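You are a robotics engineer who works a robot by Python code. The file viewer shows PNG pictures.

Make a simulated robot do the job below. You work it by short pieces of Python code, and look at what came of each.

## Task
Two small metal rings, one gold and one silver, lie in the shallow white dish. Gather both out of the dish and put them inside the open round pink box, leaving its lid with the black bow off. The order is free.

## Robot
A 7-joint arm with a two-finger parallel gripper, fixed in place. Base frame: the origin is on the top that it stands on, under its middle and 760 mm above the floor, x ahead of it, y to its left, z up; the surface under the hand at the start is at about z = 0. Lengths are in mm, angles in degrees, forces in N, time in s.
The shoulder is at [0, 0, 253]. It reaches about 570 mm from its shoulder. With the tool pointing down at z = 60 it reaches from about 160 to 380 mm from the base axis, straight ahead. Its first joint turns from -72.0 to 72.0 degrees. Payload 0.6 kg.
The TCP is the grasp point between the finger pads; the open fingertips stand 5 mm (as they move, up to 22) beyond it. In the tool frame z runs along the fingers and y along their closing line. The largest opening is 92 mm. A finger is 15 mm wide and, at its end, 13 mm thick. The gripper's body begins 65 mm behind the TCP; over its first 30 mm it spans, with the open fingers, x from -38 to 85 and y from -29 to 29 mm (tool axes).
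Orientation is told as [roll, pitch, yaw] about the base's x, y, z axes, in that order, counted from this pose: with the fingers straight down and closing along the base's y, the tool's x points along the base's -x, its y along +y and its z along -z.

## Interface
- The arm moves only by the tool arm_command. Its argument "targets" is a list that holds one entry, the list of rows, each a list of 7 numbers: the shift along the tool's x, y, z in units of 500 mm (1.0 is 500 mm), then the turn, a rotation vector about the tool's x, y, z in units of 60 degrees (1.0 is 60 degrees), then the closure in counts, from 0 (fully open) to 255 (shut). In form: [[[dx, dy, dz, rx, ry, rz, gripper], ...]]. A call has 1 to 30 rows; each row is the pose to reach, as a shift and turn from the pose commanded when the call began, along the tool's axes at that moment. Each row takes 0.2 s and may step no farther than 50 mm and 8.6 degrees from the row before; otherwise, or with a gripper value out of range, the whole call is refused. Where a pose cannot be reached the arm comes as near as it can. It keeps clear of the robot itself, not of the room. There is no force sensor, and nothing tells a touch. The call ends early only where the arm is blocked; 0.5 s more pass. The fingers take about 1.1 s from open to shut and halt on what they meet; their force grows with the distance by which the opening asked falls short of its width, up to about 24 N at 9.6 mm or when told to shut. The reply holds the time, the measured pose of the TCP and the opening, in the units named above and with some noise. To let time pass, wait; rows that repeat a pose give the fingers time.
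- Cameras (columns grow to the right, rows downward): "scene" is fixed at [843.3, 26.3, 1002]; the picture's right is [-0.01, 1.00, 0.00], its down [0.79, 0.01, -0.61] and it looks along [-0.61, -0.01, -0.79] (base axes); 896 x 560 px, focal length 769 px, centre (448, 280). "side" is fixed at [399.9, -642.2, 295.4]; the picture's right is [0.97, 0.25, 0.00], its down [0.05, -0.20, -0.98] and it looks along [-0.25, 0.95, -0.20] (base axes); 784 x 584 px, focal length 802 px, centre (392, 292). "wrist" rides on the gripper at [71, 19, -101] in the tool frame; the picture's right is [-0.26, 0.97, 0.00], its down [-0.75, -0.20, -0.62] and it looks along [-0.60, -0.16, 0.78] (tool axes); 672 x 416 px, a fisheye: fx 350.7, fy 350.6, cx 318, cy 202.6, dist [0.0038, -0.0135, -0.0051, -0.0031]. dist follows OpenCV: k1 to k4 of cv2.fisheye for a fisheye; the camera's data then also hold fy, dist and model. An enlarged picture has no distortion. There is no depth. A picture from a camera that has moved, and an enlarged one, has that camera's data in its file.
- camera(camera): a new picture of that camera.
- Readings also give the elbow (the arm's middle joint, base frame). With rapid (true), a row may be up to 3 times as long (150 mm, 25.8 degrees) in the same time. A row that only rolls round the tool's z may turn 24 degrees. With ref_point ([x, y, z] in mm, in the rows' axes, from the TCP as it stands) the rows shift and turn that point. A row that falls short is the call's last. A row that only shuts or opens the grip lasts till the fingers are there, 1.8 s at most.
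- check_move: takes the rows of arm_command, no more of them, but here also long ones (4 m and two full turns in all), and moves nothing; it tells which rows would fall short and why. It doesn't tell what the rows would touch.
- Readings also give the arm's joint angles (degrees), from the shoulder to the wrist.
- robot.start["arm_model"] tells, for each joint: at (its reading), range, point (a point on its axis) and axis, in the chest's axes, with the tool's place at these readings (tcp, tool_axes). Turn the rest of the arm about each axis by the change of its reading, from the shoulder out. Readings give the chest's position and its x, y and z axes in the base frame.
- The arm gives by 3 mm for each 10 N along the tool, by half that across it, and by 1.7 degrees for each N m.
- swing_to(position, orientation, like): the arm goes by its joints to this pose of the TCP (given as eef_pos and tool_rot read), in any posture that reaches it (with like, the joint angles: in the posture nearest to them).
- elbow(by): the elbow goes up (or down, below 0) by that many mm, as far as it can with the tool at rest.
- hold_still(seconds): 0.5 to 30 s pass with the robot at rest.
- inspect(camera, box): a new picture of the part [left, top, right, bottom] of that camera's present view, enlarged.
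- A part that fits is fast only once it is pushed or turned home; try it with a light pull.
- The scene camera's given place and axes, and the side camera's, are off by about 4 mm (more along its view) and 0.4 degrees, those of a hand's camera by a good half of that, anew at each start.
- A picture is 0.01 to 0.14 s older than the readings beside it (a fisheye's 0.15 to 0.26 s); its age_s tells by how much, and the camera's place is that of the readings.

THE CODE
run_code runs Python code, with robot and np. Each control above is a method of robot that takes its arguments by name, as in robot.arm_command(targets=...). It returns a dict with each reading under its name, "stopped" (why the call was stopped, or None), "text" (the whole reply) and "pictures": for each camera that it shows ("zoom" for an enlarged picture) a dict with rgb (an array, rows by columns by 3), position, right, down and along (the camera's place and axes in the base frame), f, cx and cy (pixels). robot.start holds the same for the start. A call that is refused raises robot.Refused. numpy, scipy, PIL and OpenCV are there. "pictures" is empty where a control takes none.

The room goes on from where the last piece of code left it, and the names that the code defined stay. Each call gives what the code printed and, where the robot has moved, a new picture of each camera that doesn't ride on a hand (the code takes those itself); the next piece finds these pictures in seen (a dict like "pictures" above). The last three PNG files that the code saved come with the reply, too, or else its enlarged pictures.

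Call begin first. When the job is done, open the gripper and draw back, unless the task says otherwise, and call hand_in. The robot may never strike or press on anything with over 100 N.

Request:
begin()

```text
The code runs in /workdir/runs/start0.
time_s: 0.0
eef_pos: [269.2, 51.5, 225.2]
tool_rot: [0.0, 0.1, 0.1]
width: 91.9
joint angles: [-9.9, 19.0, 1.5, 82.8, 2.4, 78.2, 9.0]
elbow: [79.6, 16.5, 422.4]
chest position: [-0.8, -1.1, 253.6]
chest axes: [[1.0, 0.0, 0.0], [0.0, 1.0, 0.0], [0.0, 0.0, 1.0]]
at 0 s; pictures: scene, side
```

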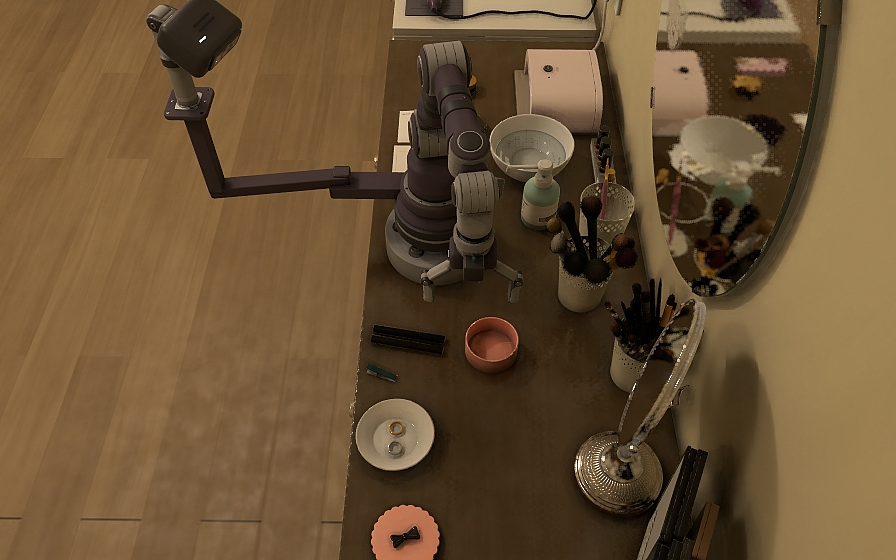

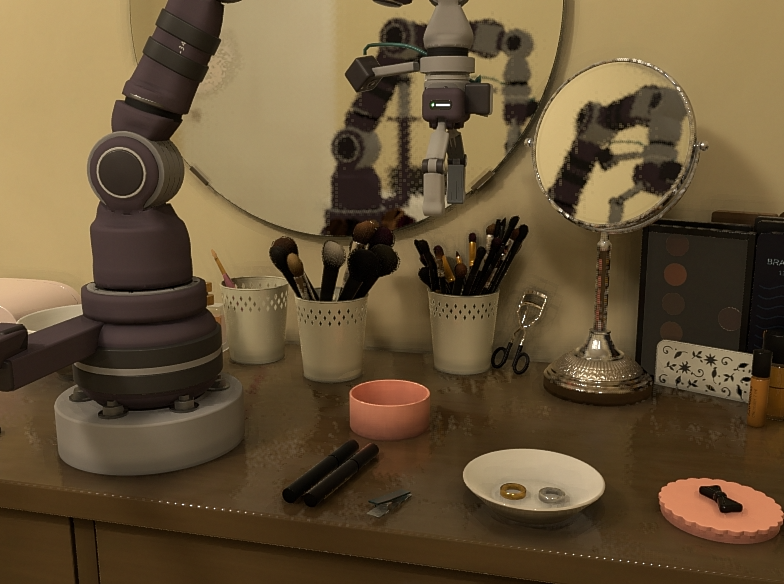

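```python
import numpy as np, cv2
from PIL import Image
print(robot.start.keys())
print(robot.start['arm_model'])
print(robot.start['text'])
a=robot.inspect(camera='scene', box=[340,380,460,490])
Image.fromarray(a['pictures']['zoom']['rgb']).save('z1.png')
print({k:v for k,v in a['pictures']['zoom'].items() if k!='rgb'})
b=robot.inspect(camera='side', box=[450,430,620,550])
Image.fromarray(b['pictures']['zoom']['rgb']).save('z2.png')
print({k:v for k,v in b['pictures']['zoom'].items() if k!='rgb'})
c=robot.camera(camera='wrist')
Image.fromarray(c['pictures']['wrist']['rgb']).save('w.png')
print({k:v for k,v in c['pictures']['wrist'].items() if k!='rgb'})
print(c['text'])
```

```text
dict_keys(['stopped', 'text', 'time_s', 'eef_pos', 'tool_rot', 'width', 'joint angles', 'elbow', 'chest position', 'chest axes', 'pictures', 'arm_model'])
{'at': [-9.93, 19.01, 1.51, 82.75, 2.41, 78.24, 9.0], 'range': [[-69.0, 69.0], [-84.0, 118.0], [-147.0, 147.0], [2.0, 147.0], [-84.0, 84.0], [-115.0, 115.0], [-172.0, 172.0]], 'point': [[0.0, 0.0, -103.0], [0.0, 0.0, 0.0], [18.3, 3.2, 53.9], [81.9, 14.9, 172.3], [223.6, 43.4, 165.3], [269.1, 50.7, 155.7], [269.1, 50.7, 97.7]], 'axis': [[0.0, 0.0, -1.0], [-0.1724, 0.985, 0.0], [0.3208, 0.0561, 0.9455], [-0.1968, 0.9804, 0.0086], [-0.2013, -0.0319, -0.979], [-0.1564, 0.9877, 0.0], [0.0, 0.0, -1.0]], 'slides': [False, False, False, False, False, False, False], 'tcp': [269.1, 50.7, -28.3], 'tool_axes': [[-1.0, 0.0, 0.0], [0.0, 1.0, 0.0], [0.0, 0.0, -1.0]]}
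time_s: 0.0
eef_pos: [269.2, 51.5, 225.2]
tool_rot: [0.0, 0.1, 0.1]
width: 91.9
joint angles: [-9.9, 19.0, 1.5, 82.8, 2.4, 78.2, 9.0]
elbow: [79.6, 16.5, 422.4]
chest position: [-0.8, -1.1, 253.6]
chest axes: [[1.0, 0.0, 0.0], [0.0, 1.0, 0.0], [0.0, 0.0, 1.0]]
{'position': array([ 843.3,   26.3, 1002. ]), 'right': array([-0.0101,  0.9999,  0.    ]), 'down': array([ 0.7899,  0.008 , -0.6131]), 'along': array([-0.6131, -0.0062, -0.79  ]), 'f': 3916.4, 'cx': 692.4, 'cy': -509.1, 'age_s': 0.044}
{'position': array([ 399.9, -642.2,  295.4]), 'right': array([0.9675, 0.2528, 0.    ]), 'down': array([ 0.0517, -0.198 , -0.9788]), 'along': array([-0.2475,  0.947 , -0.2046]), 'f': 3699.9, 'cx': -267.5, 'cy': -621.1, 'age_s': 0.093}
{'position': array([197.4,  70.6, 328.3]), 'right': array([0.2625, 0.965 , 0.0024]), 'down': array([ 0.7529, -0.2063,  0.6249]), 'along': array([ 0.6035, -0.1622, -0.7807]), 'f': 350.7, 'cx': 318.0, 'cy': 202.6, 'fy': 350.6, 'dist': array([ 0.0038, -0.0135, -0.0051, -0.0031]), 'model': 'fisheye', 'age_s': 0.196}
taken
at 0 s; pictures: z1.png, z2.png, w.png
```

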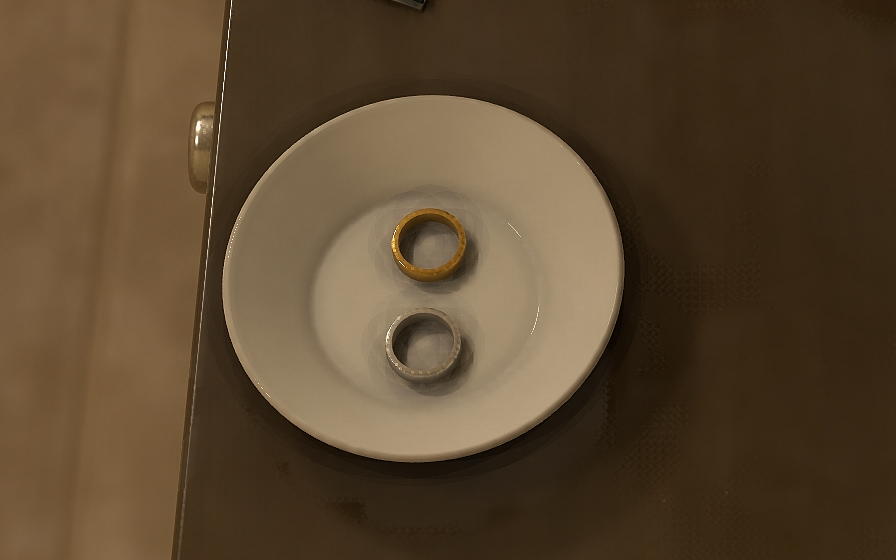

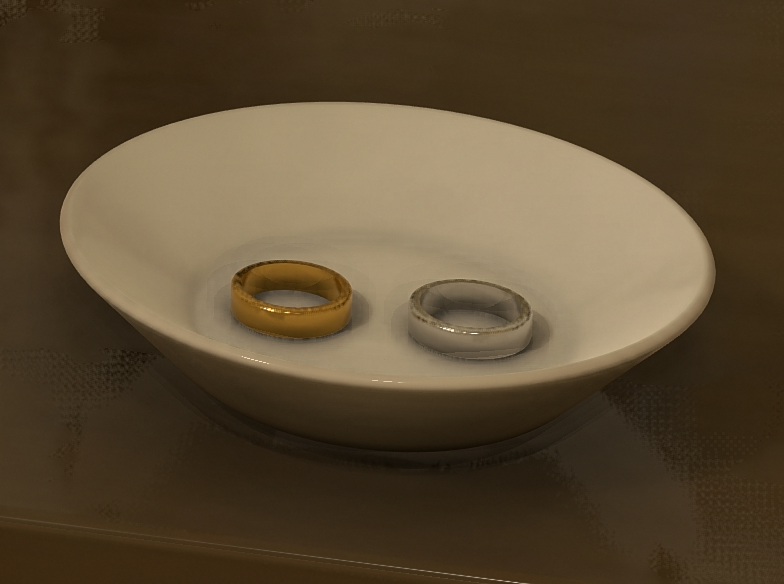

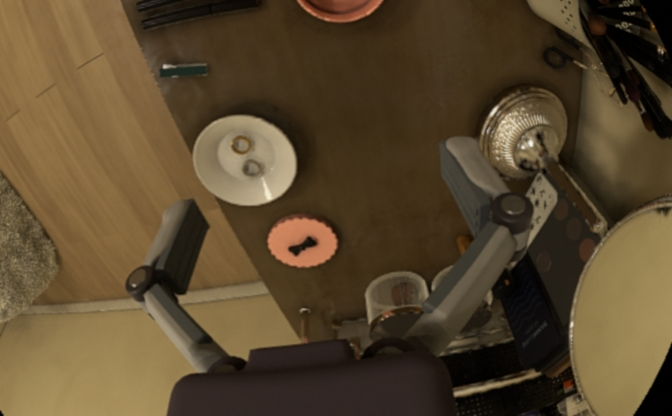

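```python
def ray(p,u,v):
    if p.get('model')=='fisheye':
        K=np.array([[p['f'],0,p['cx']],[0,p['fy'],p['cy']],[0,0,1]])
        x,y=cv2.fisheye.undistortPoints(np.array([[[u,v]]],float),K,np.array(p['dist'],float))[0,0]
    else:
        x=(u-p['cx'])/p['f'];y=(v-p['cy'])/p['f']
    d=np.array(p['along'])+x*np.array(p['right'])+y*np.array(p['down'])
    return np.array(p['position'],float),d/np.linalg.norm(d)
def tri(*rs):
    A=np.zeros((3,3));b=np.zeros(3)
    for o,d in rs:
        M=np.eye(3)-np.outer(d,d);A+=M;b+=M@o
    X=np.linalg.solve(A,b)
    return X,[round(float(np.linalg.norm(np.cross(X-o,d))),2) for o,d in rs]
def onz(p,u,v,z):
    o,d=ray(p,u,v);return o+d*(z-o[2])/d[2]
def proj(p,X):
    X=np.array(X,float)-p['position']
    c=np.array([X@p['right'],X@p['down'],X@p['along']])
    if p.get('model')=='fisheye':
        K=np.array([[p['f'],0,p['cx']],[0,p['fy'],p['cy']],[0,0,1]])
        return cv2.fisheye.distortPoints((c[:2]/c[2]).reshape(1,1,2),K,np.array(p['dist'],float))[0,0]
    return np.array([p['cx']+p['f']*c[0]/c[2],p['cy']+p['f']*c[1]/c[2]])
A=a['pictures']['zoom'];B=b['pictures']['zoom'];W0=c['pictures']['wrist']
print('gold',tri(ray(A,429,243),ray(B,292,285)))
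print('silver',tri(ray(A,423,343),ray(B,471,305)))
print('gold',tri(ray(A,429,243),ray(B,292,285),ray(W0,241,144)))
print('silver',tri(ray(A,423,343),ray(B,471,305),ray(W0,252,168)))
print('dish rim',tri(ray(A,423,277),ray(B,388,245)))
for z in (10,):
    print(onz(A,391,243,z),onz(A,467,243,z),onz(A,385,343,z),onz(A,461,343,z))
print(onz(A,222,277,25),onz(A,625,277,25))
a2=robot.inspect(camera='scene', box=[440,300,550,390])
Image.fromarray(a2['pictures']['zoom']['rgb']).save('z1.png')
b2=robot.inspect(camera='side', box=[320,360,460,460])
Image.fromarray(b2['pictures']['zoom']['rgb']).save('z2.png')
A2=a2['pictures']['zoom'];B2=b2['pictures']['zoom']
```

```text
gold (array([343.49949445, -51.89446745,  15.75873967]), [0.7, 0.7])
silver (array([373.50710556, -52.00507583,  15.78809861]), [0.66, 0.66])
gold (array([343.51446553, -51.28769365,  15.432603  ]), [1.01, 0.61, 0.66])
silver (array([373.83581744, -51.13895163,  15.63974042]), [1.27, 0.58, 1.18])
dish rim (array([359.01837124, -52.29956   ,  25.31708559]), [1.08, 1.08])
[339.91032701 -62.89030989  10.        ] [339.69613727 -41.68552562  10.        ] [370.12868378 -62.80446348  10.        ] [369.91812529 -41.95917293  10.        ]
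[ 358.21617941 -107.12432108   25.        ] [357.10410479   2.97106623  25.        ]
at 0 s; pictures: z1.png, z2.png
```

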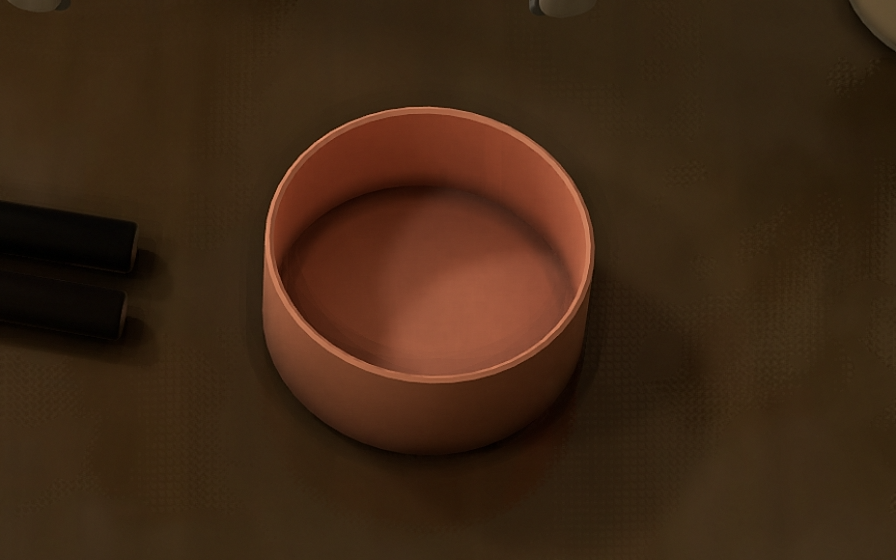

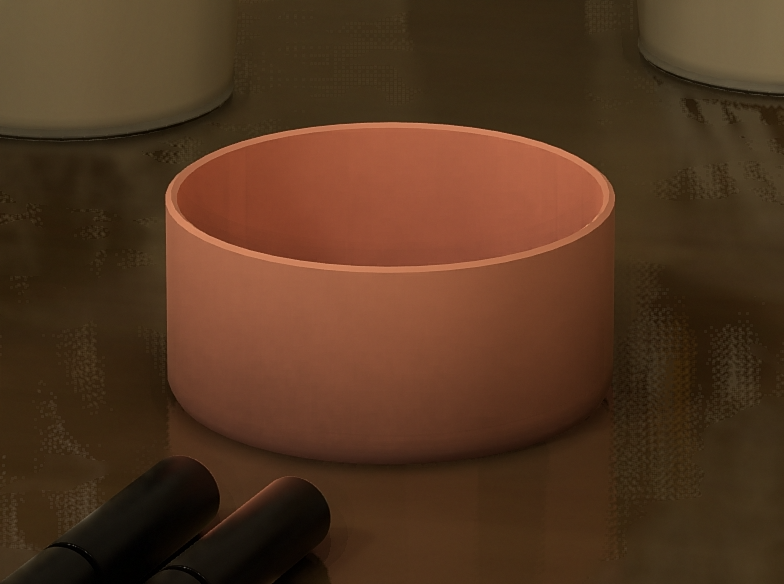

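```python
from scipy.spatial.transform import Rotation as Rot
print('box rim',tri(ray(A2,429,244),ray(B2,390,196)))
print(onz(A2,265,244,38),onz(A2,594,244,38))
R0=np.diag([-1.,1,-1])
def Rof(rpy): return Rot.from_euler('xyz',rpy,degrees=True).as_matrix()@R0
S={'p':np.array([269.1,50.7,225.3]),'R':Rof([0,0,0]),'g':0}
def rows_to(p,R=None,g=None,step=30,astep=6,n=None):
    R=S['R'] if R is None else R
    g=S['g'] if g is None else g
    d=S['R'].T@(np.array(p,float)-S['p'])
    rv=Rot.from_matrix(S['R'].T@R).as_rotvec(degrees=True)
    if n is None: n=int(max(1,np.ceil(np.linalg.norm(d)/step),np.ceil(np.linalg.norm(rv)/astep)))
    return [[*map(float,d*k/n/500),*map(float,rv*k/n/60),float(g)] for k in range(1,n+1)]
def show(r):
    print('t',r['time_s'],'pos',r['eef_pos'],'rot',r['tool_rot'],'w',r['width'],'q',r['joint angles'],'stopped',r['stopped'])
def go(p=None,rpy=None,g=None,step=30,astep=6,hold=0):
    p=S['p'] if p is None else np.array(p,float)
    R=S['R'] if rpy is None else Rof(rpy)
    rows=rows_to(p,R,g,step,astep)
    rows+= [rows[-1]]*hold
    r=robot.arm_command(targets=[rows])
    S['p']=p.copy();S['R']=R;S['g']=rows[-1][6]
    show(r)
    if r['stopped']: print(r['text'])
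    return r
def chk(p,rpy=(0,0,0)):
    r=robot.check_move(targets=[rows_to(p,Rof(rpy),step=45,astep=8)])
    print(p,rpy,r['text'])
def zoom(cam,box,name=None):
    z=robot.inspect(camera=cam,box=[int(x) for x in box])['pictures']['zoom']
    if name: Image.fromarray(z['rgb']).save(name)
    return z
def wrist(name=None):
    z=robot.camera(camera='wrist')['pictures']['wrist']
    if name: Image.fromarray(z['rgb']).save(name)
    return z
chk([374,-52,30]);chk([374,-52,60]);chk([374,-52,90]);chk([344,-52,100]);chk([344,-52,30]);chk([215,90,100]);chk([215,90,30])
r=go(g=175)
print(r['text'], r['pictures'].keys())
Z1=zoom('side',[390,130,510,250],'z1.png')
Z2=zoom('scene',[420,240,530,330],'z2.png')
W=wrist('w.png')
```

```text
box rim (array([206.71598967,  85.69387048,  36.90075715]), [0.65, 0.65])
[207.0661141   46.18416942  38.        ] [206.26676581 125.31965023  38.        ]
[374, -52, 30] (0, 0, 0) every row is in reach
[374, -52, 60] (0, 0, 0) every row is in reach
[374, -52, 90] (0, 0, 0) every row is in reach
[344, -52, 100] (0, 0, 0) every row is in reach
[344, -52, 30] (0, 0, 0) every row is in reach
[215, 90, 100] (0, 0, 0) every row is in reach
[215, 90, 30] (0, 0, 0) every row is in reach
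t 1.1 pos [269.2, 51.6, 225.3] rot [0.0, 0.1, 0.1] w 29.2 q [-9.9, 19.0, 1.5, 82.8, 2.4, 78.2, 9.0] stopped None
time_s: 1.1
eef_pos: [269.2, 51.6, 225.3]
tool_rot: [0.0, 0.1, 0.1]
width: 29.2
joint angles: [-9.9, 19.0, 1.5, 82.8, 2.4, 78.2, 9.0]
elbow: [79.6, 16.5, 422.4]
joints allow a turn about the tool's z of: [220.0, -240.0]
chest position: [-0.8, -1.1, 253.6]
chest axes: [[1.0, 0.0, 0.0], [0.0, 1.0, 0.0], [0.0, 0.0, 1.0]] dict_keys([])
at 1 s; pictures: scene, side, z1.png, z2.png, w.png
```

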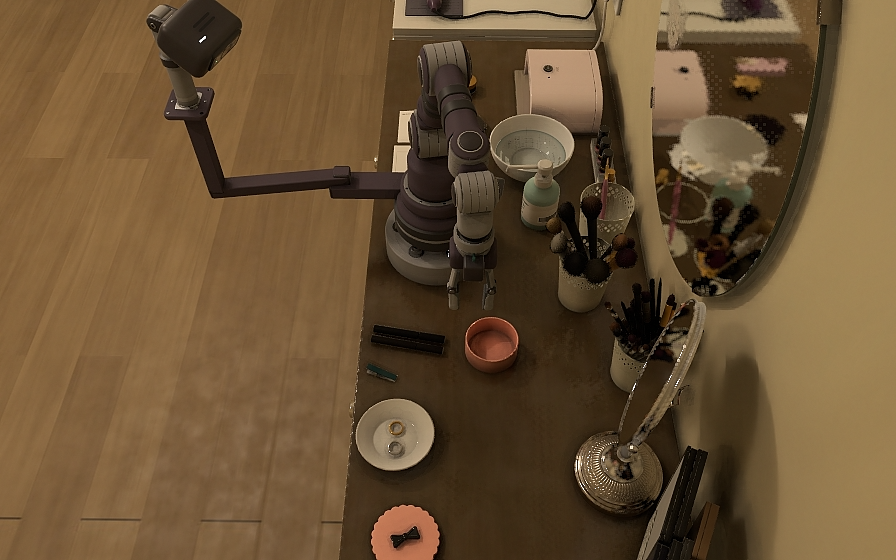

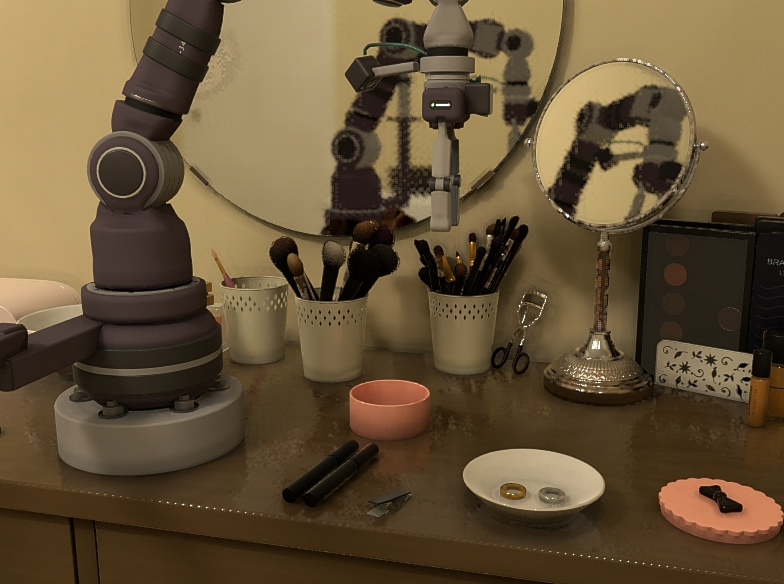

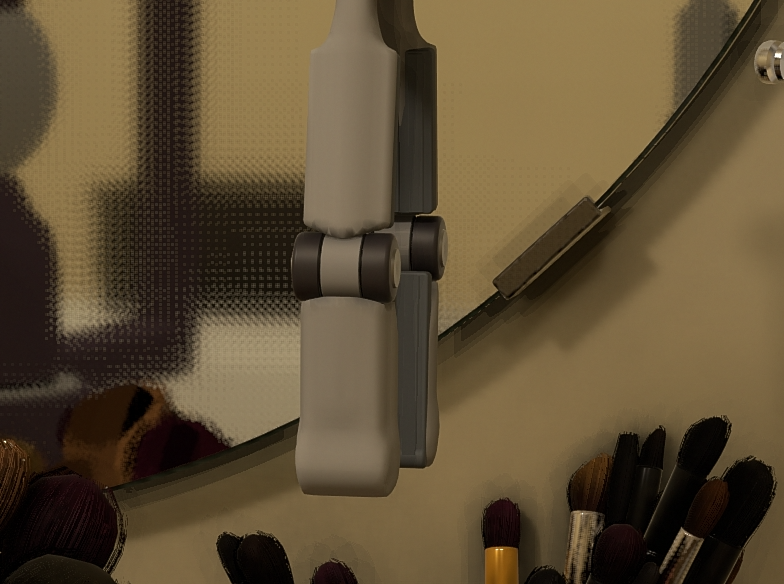

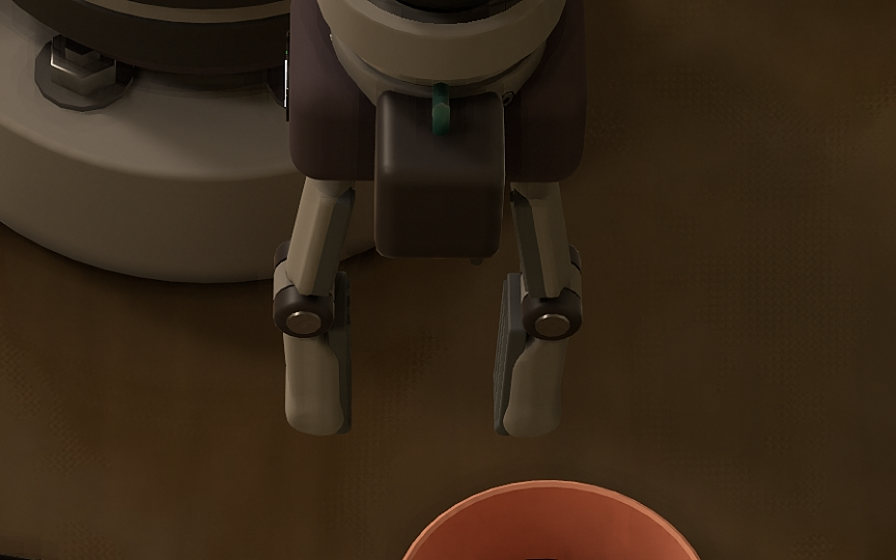

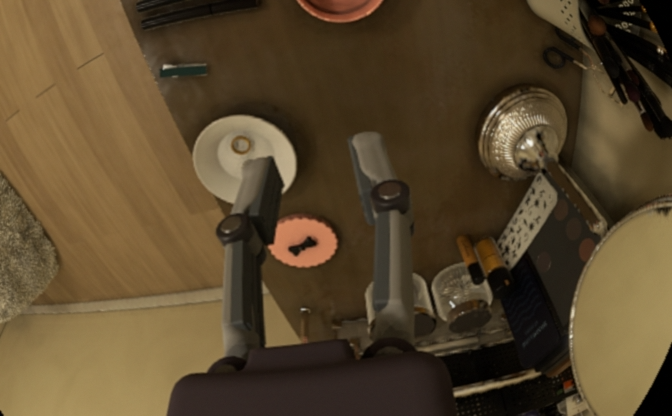

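```python
def ony(p,u,v,y):
    o,d=ray(p,u,v);return o+d*(y-o[1])/d[1]
def onx(p,u,v,x):
    o,d=ray(p,u,v);return o+d*(x-o[0])/d[0]
print(ony(Z1,345,495,27),ony(Z1,297,475,25),ony(Z1,390,475,25),ony(Z1,415,467,66))
print(onx(Z2,350,432,276),onx(Z2,497,432,276),onx(Z2,285,415,276),onx(Z2,560,415,276))
r=go([344,-52,150])
r=go([344,-52,75],step=20)
Z1=zoom('side',[440,380,620,540],'z1.png')
Z2=zoom('scene',[330,350,460,480],'z2.png')
W=wrist('w.png')
```

```text
[267.66672378  27.         205.65060053] [259.45822129  25.         209.15770046] [275.9934995   25.         209.68705817] [273.0368018   66.         206.05210081]
[276.          34.79287797 210.49805001] [276.          64.65089682 210.91890325] [276.          21.57530773 216.21279234] [276.          77.16528951 216.99050107]
t 2.8 pos [342.0, -52.3, 146.1] rot [0.1, 0.2, 0.1] w 29.2 q [8.5, 48.8, -2.4, 57.2, -6.8, 74.0, -3.6] stopped None
t 4.1 pos [343.5, -53.2, 73.9] rot [0.0, 0.1, 0.1] w 29.2 q [7.5, 57.4, -3.9, 63.7, -6.3, 58.8, -4.2] stopped None
at 4 s; pictures: scene, side, z1.png, z2.png, w.png
```

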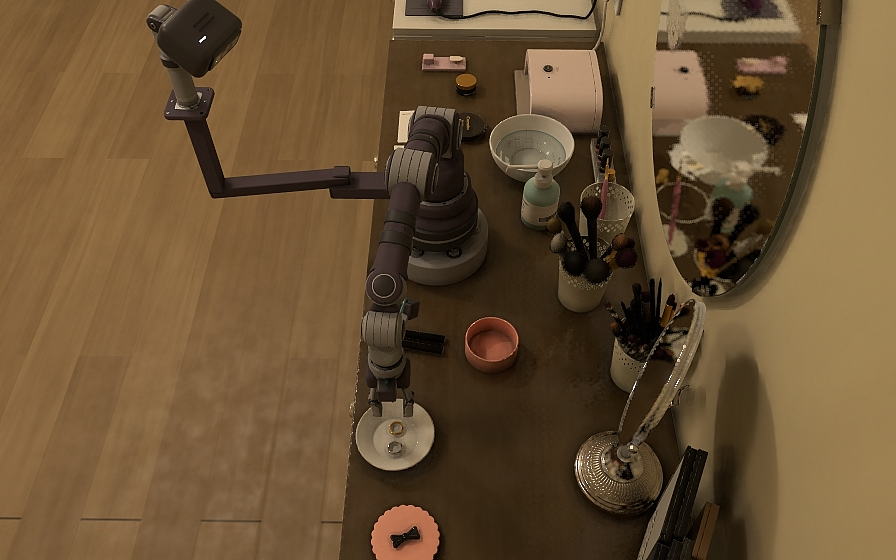

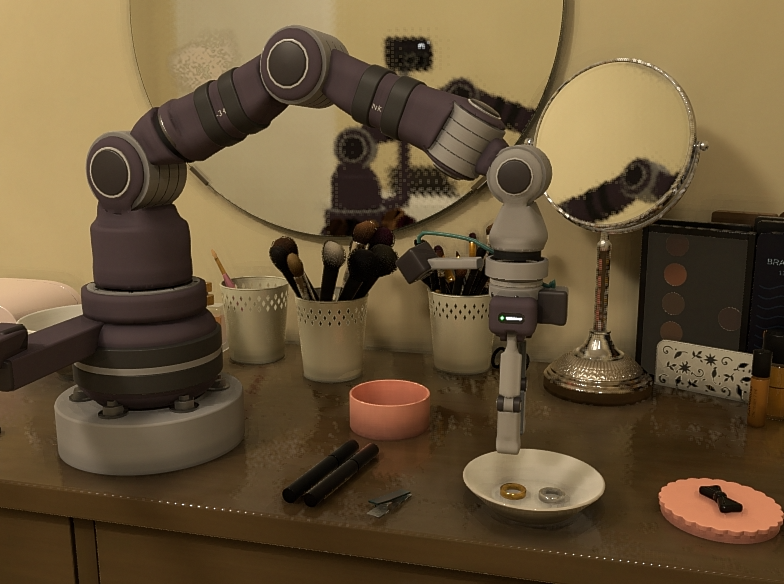

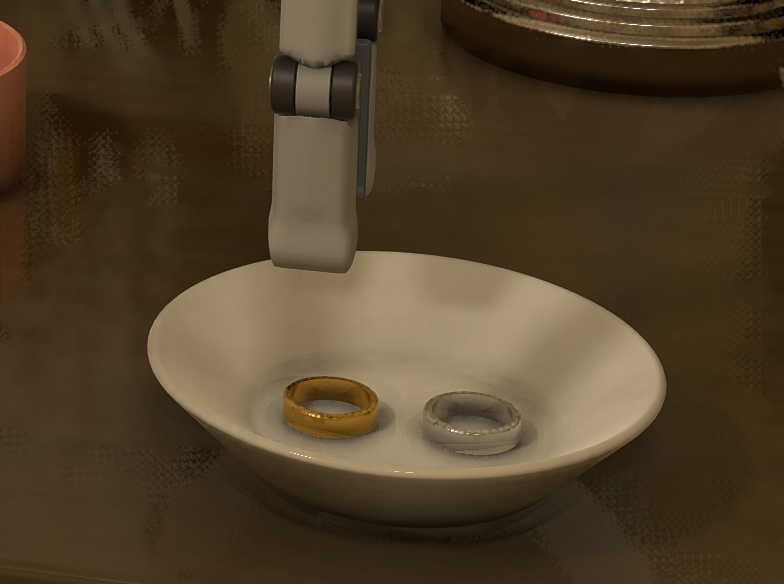

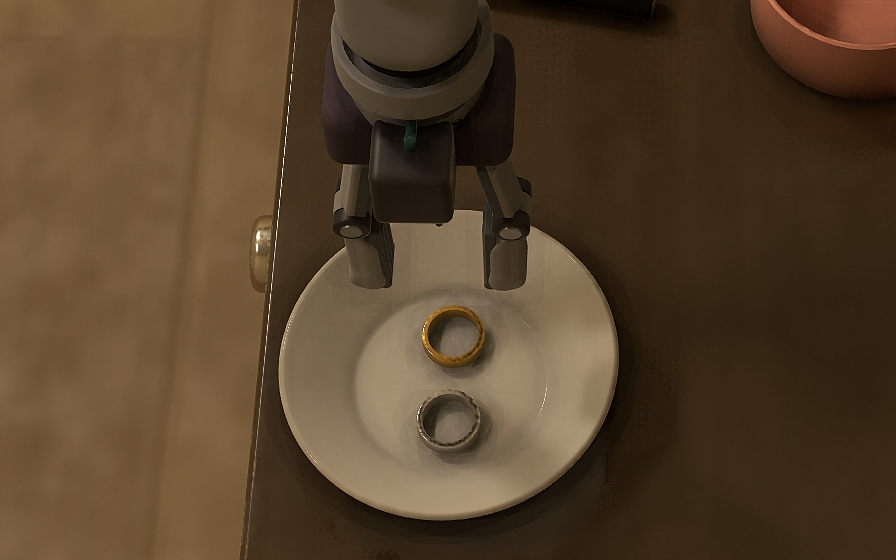

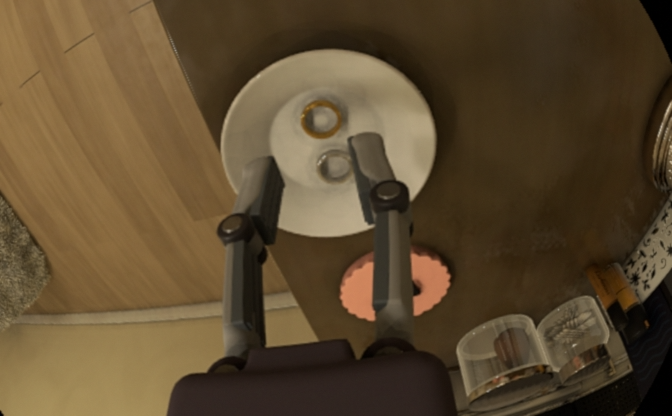

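```python
r=robot.hold_still(seconds=1);show(r)
print('near finger',ony(Z1,308,270,-78),ony(Z1,268,240,-80),ony(Z1,352,245,-80), 'far',ony(Z1,362,199,-38))
print('pads',onx(Z2,393,286,349),onx(Z2,485,287,349))
print('gold',tri(ray(Z1,331,396),ray(Z2,453,335),ray(W,321,118)))
print('silver',tri(ray(Z1,473,413),ray(Z2,449,420),ray(W,334,165)))
print('gold front top/bottom',ony(B,290,311,-62),ony(B,290,339,-62))
print('silver front top/bottom',ony(B,468,332,-62),ony(B,468,359,-62))
Zw=zoom('wrist',[240,70,420,210],'w.png')
Z3=zoom('side',[470,400,570,510],'z1.png')
Z4=zoom('scene',[360,390,435,465],'z2.png')
```

```text
t 5.1 pos [343.7, -53.2, 74.0] rot [0.0, 0.1, 0.1] w 29.2 q [7.5, 57.5, -3.9, 63.6, -6.3, 58.8, -4.2] stopped None
near finger [341.04618203 -78.          54.8212166 ] [332.96111001 -80.          61.29711566] [349.94701618 -80.          62.01270186] far [348.01938593 -38.          55.37434066]
pads [349.         -68.1859646   61.24721573] [349.         -39.11936993  61.13730363]
gold (array([343.06314822, -51.29703911,  15.09125608]), [0.96, 0.9, 0.83])
silver (array([372.93377387, -51.40088057,  14.57582409]), [1.22, 0.63, 0.91])
gold front top/bottom [344.87543548 -62.          15.48711689] [345.03025367 -62.          10.43506437]
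silver front top/bottom [374.23719809 -62.          15.34597516] [374.42963786 -62.          10.53132885]
at 5 s; pictures: scene, side, w.png, z1.png, z2.png
```

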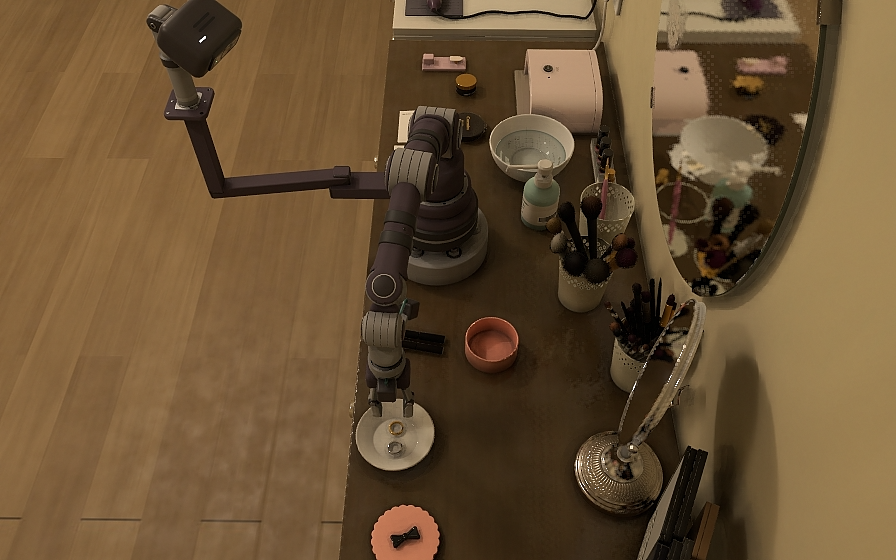

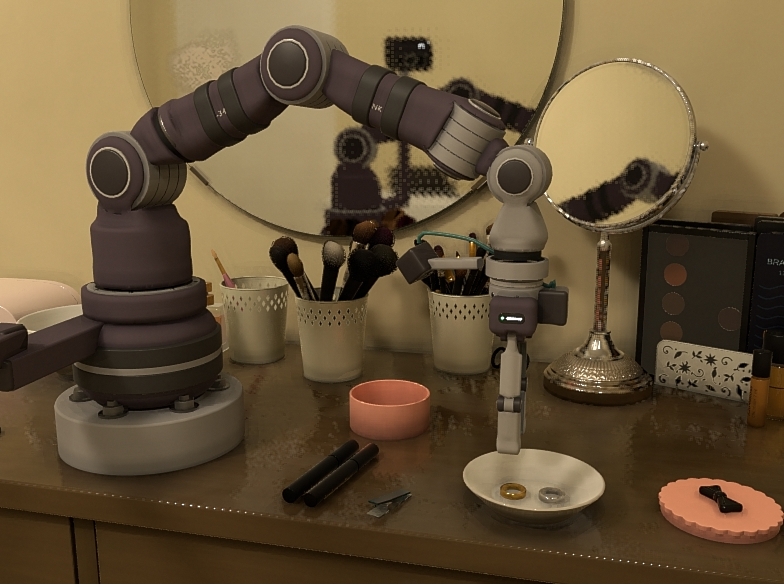

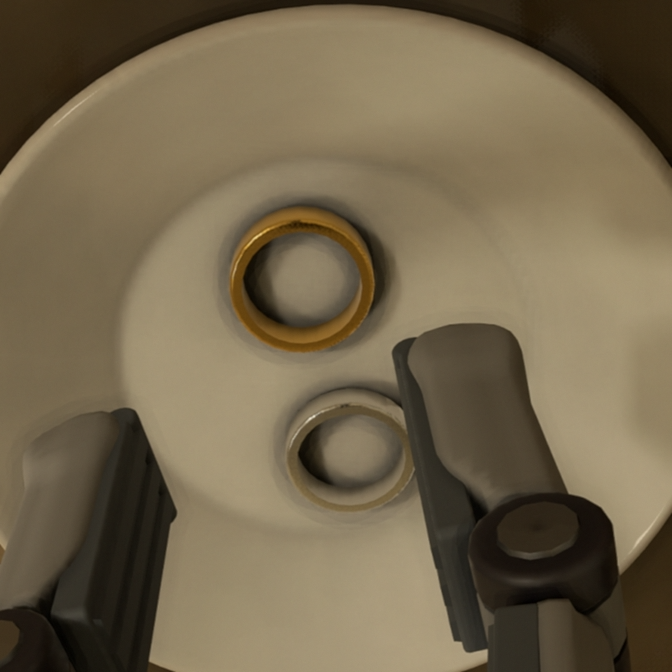

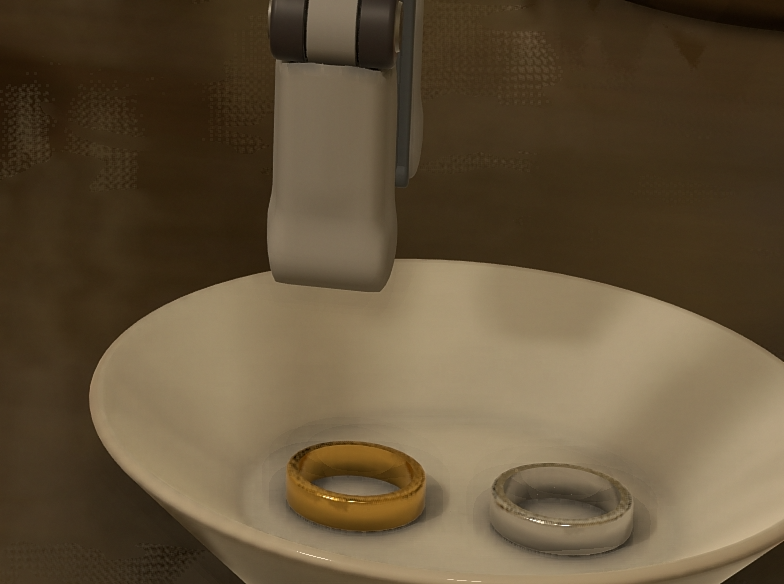

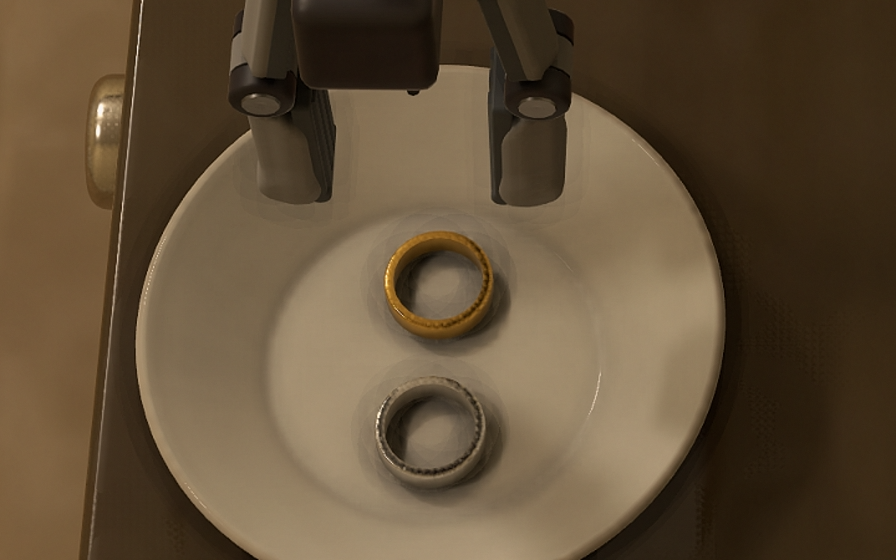

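```python
print(ony(Z1,331,396,-52),ony(Z1,473,413,-52))
r=go([346,-50.8,60],g=180,step=10,hold=2)
r=go([346,-50.8,41],step=6,hold=2)
Zw=zoom('wrist',[230,80,410,220],'w.png')
Z3=zoom('side',[460,420,590,530],'z1.png')
Z4=zoom('scene',[350,390,445,465],'z2.png')
```

```text
[344.09416867 -52.          15.44310707] [374.14914425 -52.          15.18613146]
t 6.1 pos [346.0, -49.9, 59.5] rot [0.0, 0.1, 0.1] w 27.3 q [7.3, 60.7, -3.7, 61.9, -6.0, 57.3, -4.1] stopped None
t 7.3 pos [346.2, -50.6, 40.0] rot [0.0, 0.1, 0.1] w 27.3 q [7.3, 64.4, -3.7, 60.6, -5.8, 55.0, -4.1] stopped None
at 7 s; pictures: scene, side, w.png, z1.png, z2.png
```

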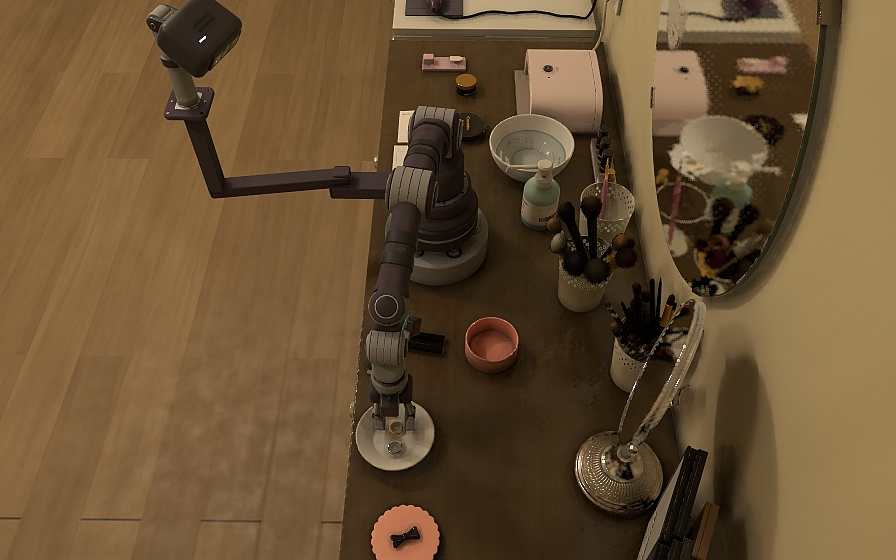

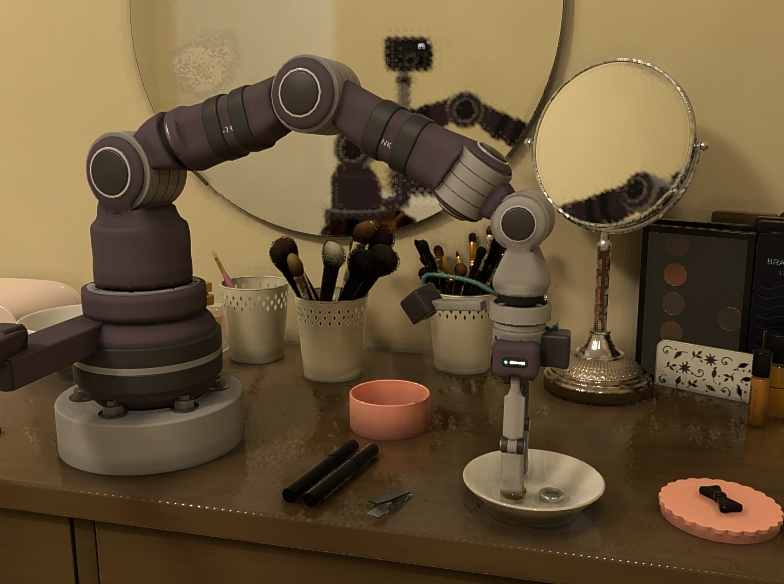

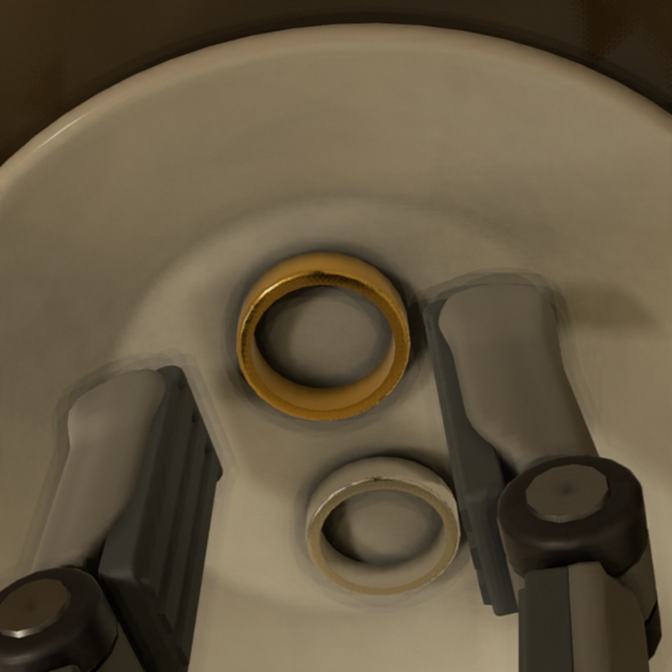

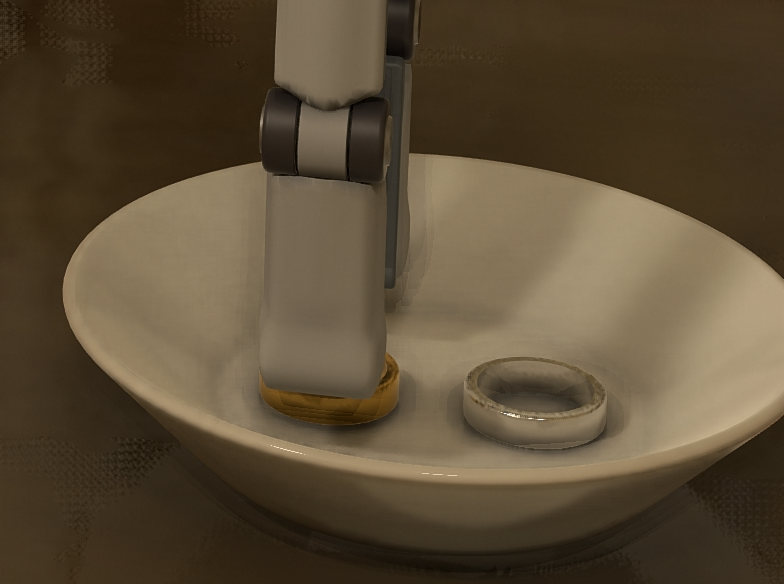

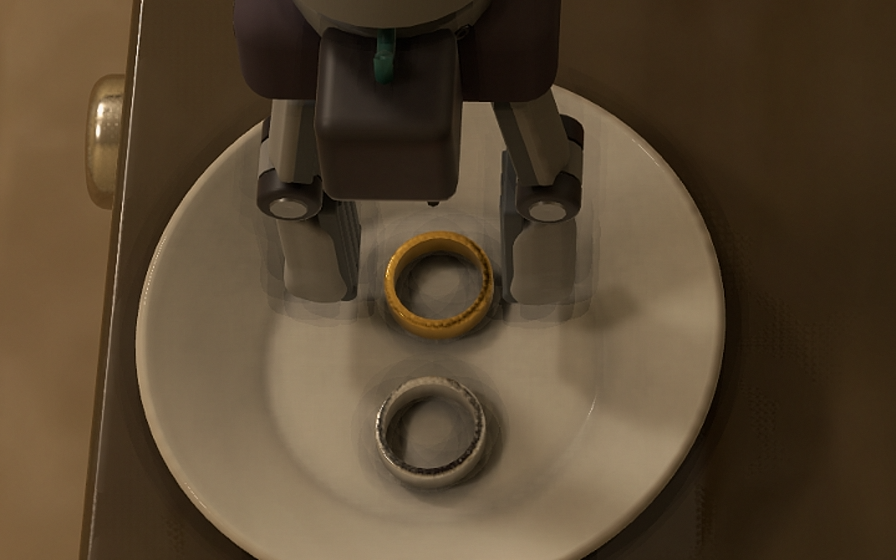

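```python
print('near finger',ony(Z3,320,394,-76),ony(Z3,260,350,-78),ony(Z3,383,355,-78),'far',ony(Z3,390,288,-38))
print('pads',onz(Z4,357,298,21),onz(Z4,503,300,21),'ring',onz(Z4,439,281,15.5))
r=go([346,-49.8,32.3],step=3,hold=2)
Zw=zoom('wrist',[230,80,410,220],'w.png')
Z3=zoom('side',[460,420,590,530],'z1.png')
Z4=zoom('scene',[350,390,445,465],'z2.png')
```

```text
near finger [345.12149002 -76.          22.02041251] [336.66363075 -78.          28.65671359] [353.94001116 -78.          29.972329  ] far [351.36296252 -38.          22.07408064]
pads [348.89335357 -66.59913401  21.        ] [349.02912406 -39.16701221  21.        ] ring [342.42999739 -51.81842668  15.5       ]
t 8.5 pos [346.7, -50.5, 33.2] rot [0.0, 0.1, 0.1] w 27.3 q [7.3, 66.4, -3.6, 59.4, -5.7, 54.2, -4.1] stopped None
at 8 s; pictures: scene, side, w.png, z1.png, z2.png
```

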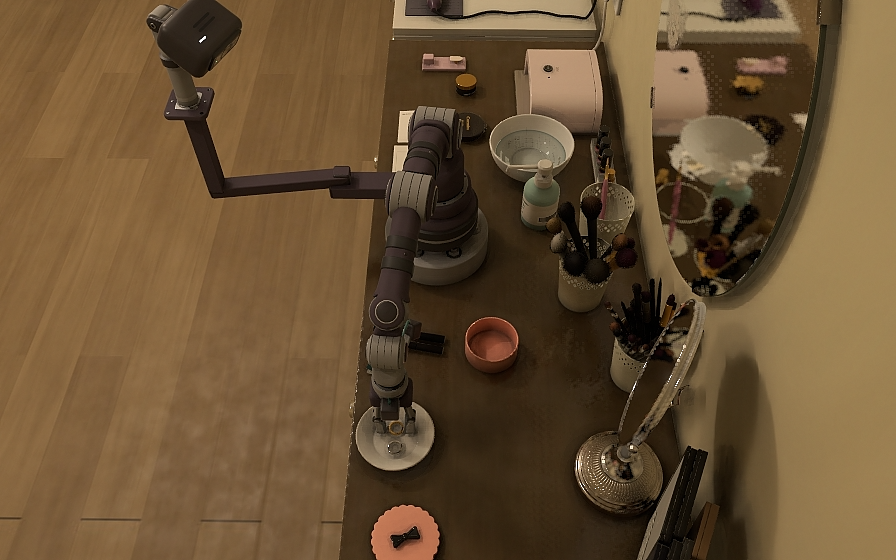

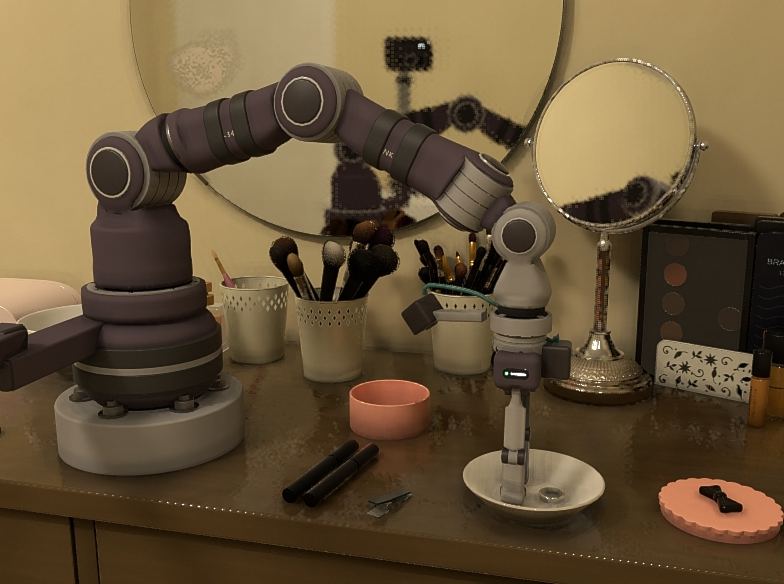

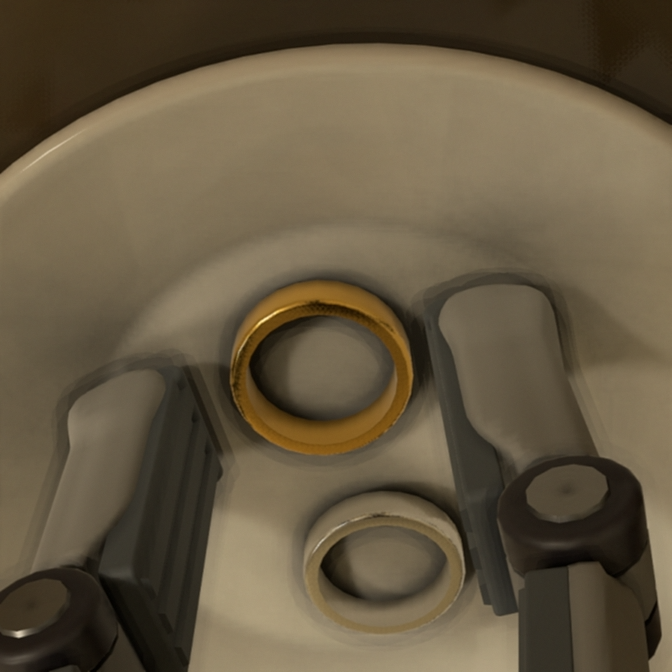

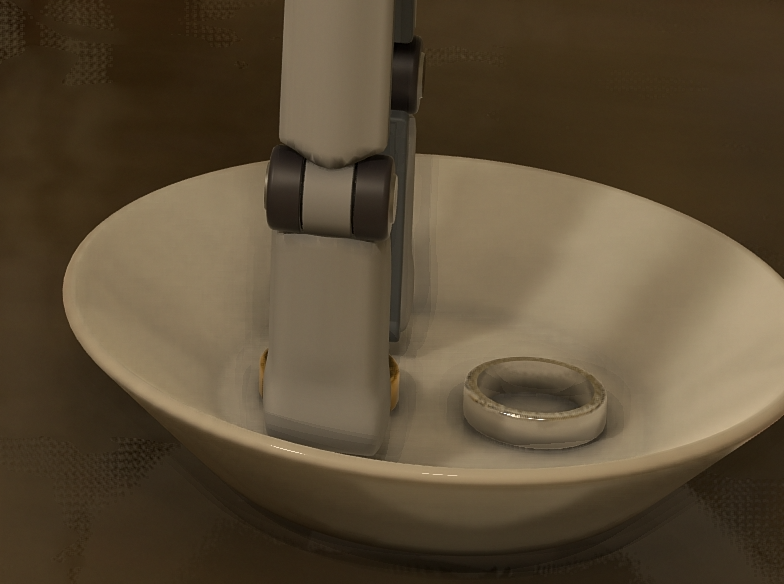

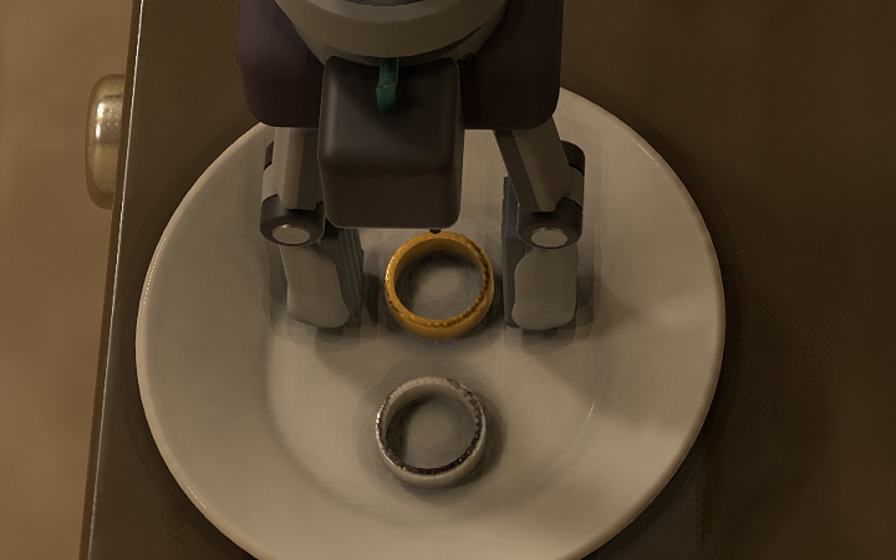

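```python
print('near finger',ony(Z3,325,453,-76),ony(Z3,264,410,-78),ony(Z3,388,415,-78),'far',ony(Z3,395,341,-38))
r=robot.hold_still(seconds=0.6);show(r)
r=go([345.3,-49.3,30.8],step=3,hold=2)
Z3=zoom('side',[460,420,590,530],'z1.png')
Z4=zoom('scene',[350,390,445,465],'z2.png')
Zw=zoom('wrist',[230,80,410,220],'w.png')
```

```text
near finger [346.10248235 -76.          13.06879878] [337.48258426 -78.          19.56643084] [354.93931955 -78.          20.97151205] far [352.392795   -38.          13.63012032]
t 9.1 pos [346.8, -50.5, 33.2] rot [0.0, 0.1, 0.1] w 27.3 q [7.3, 66.4, -3.6, 59.3, -5.7, 54.2, -4.1] stopped None
t 9.9 pos [345.7, -50.4, 30.8] rot [0.0, 0.1, 0.1] w 27.3 q [7.2, 66.1, -3.7, 60.4, -5.7, 53.4, -4.1] stopped None
at 10 s; pictures: scene, side, z1.png, z2.png, w.png
```

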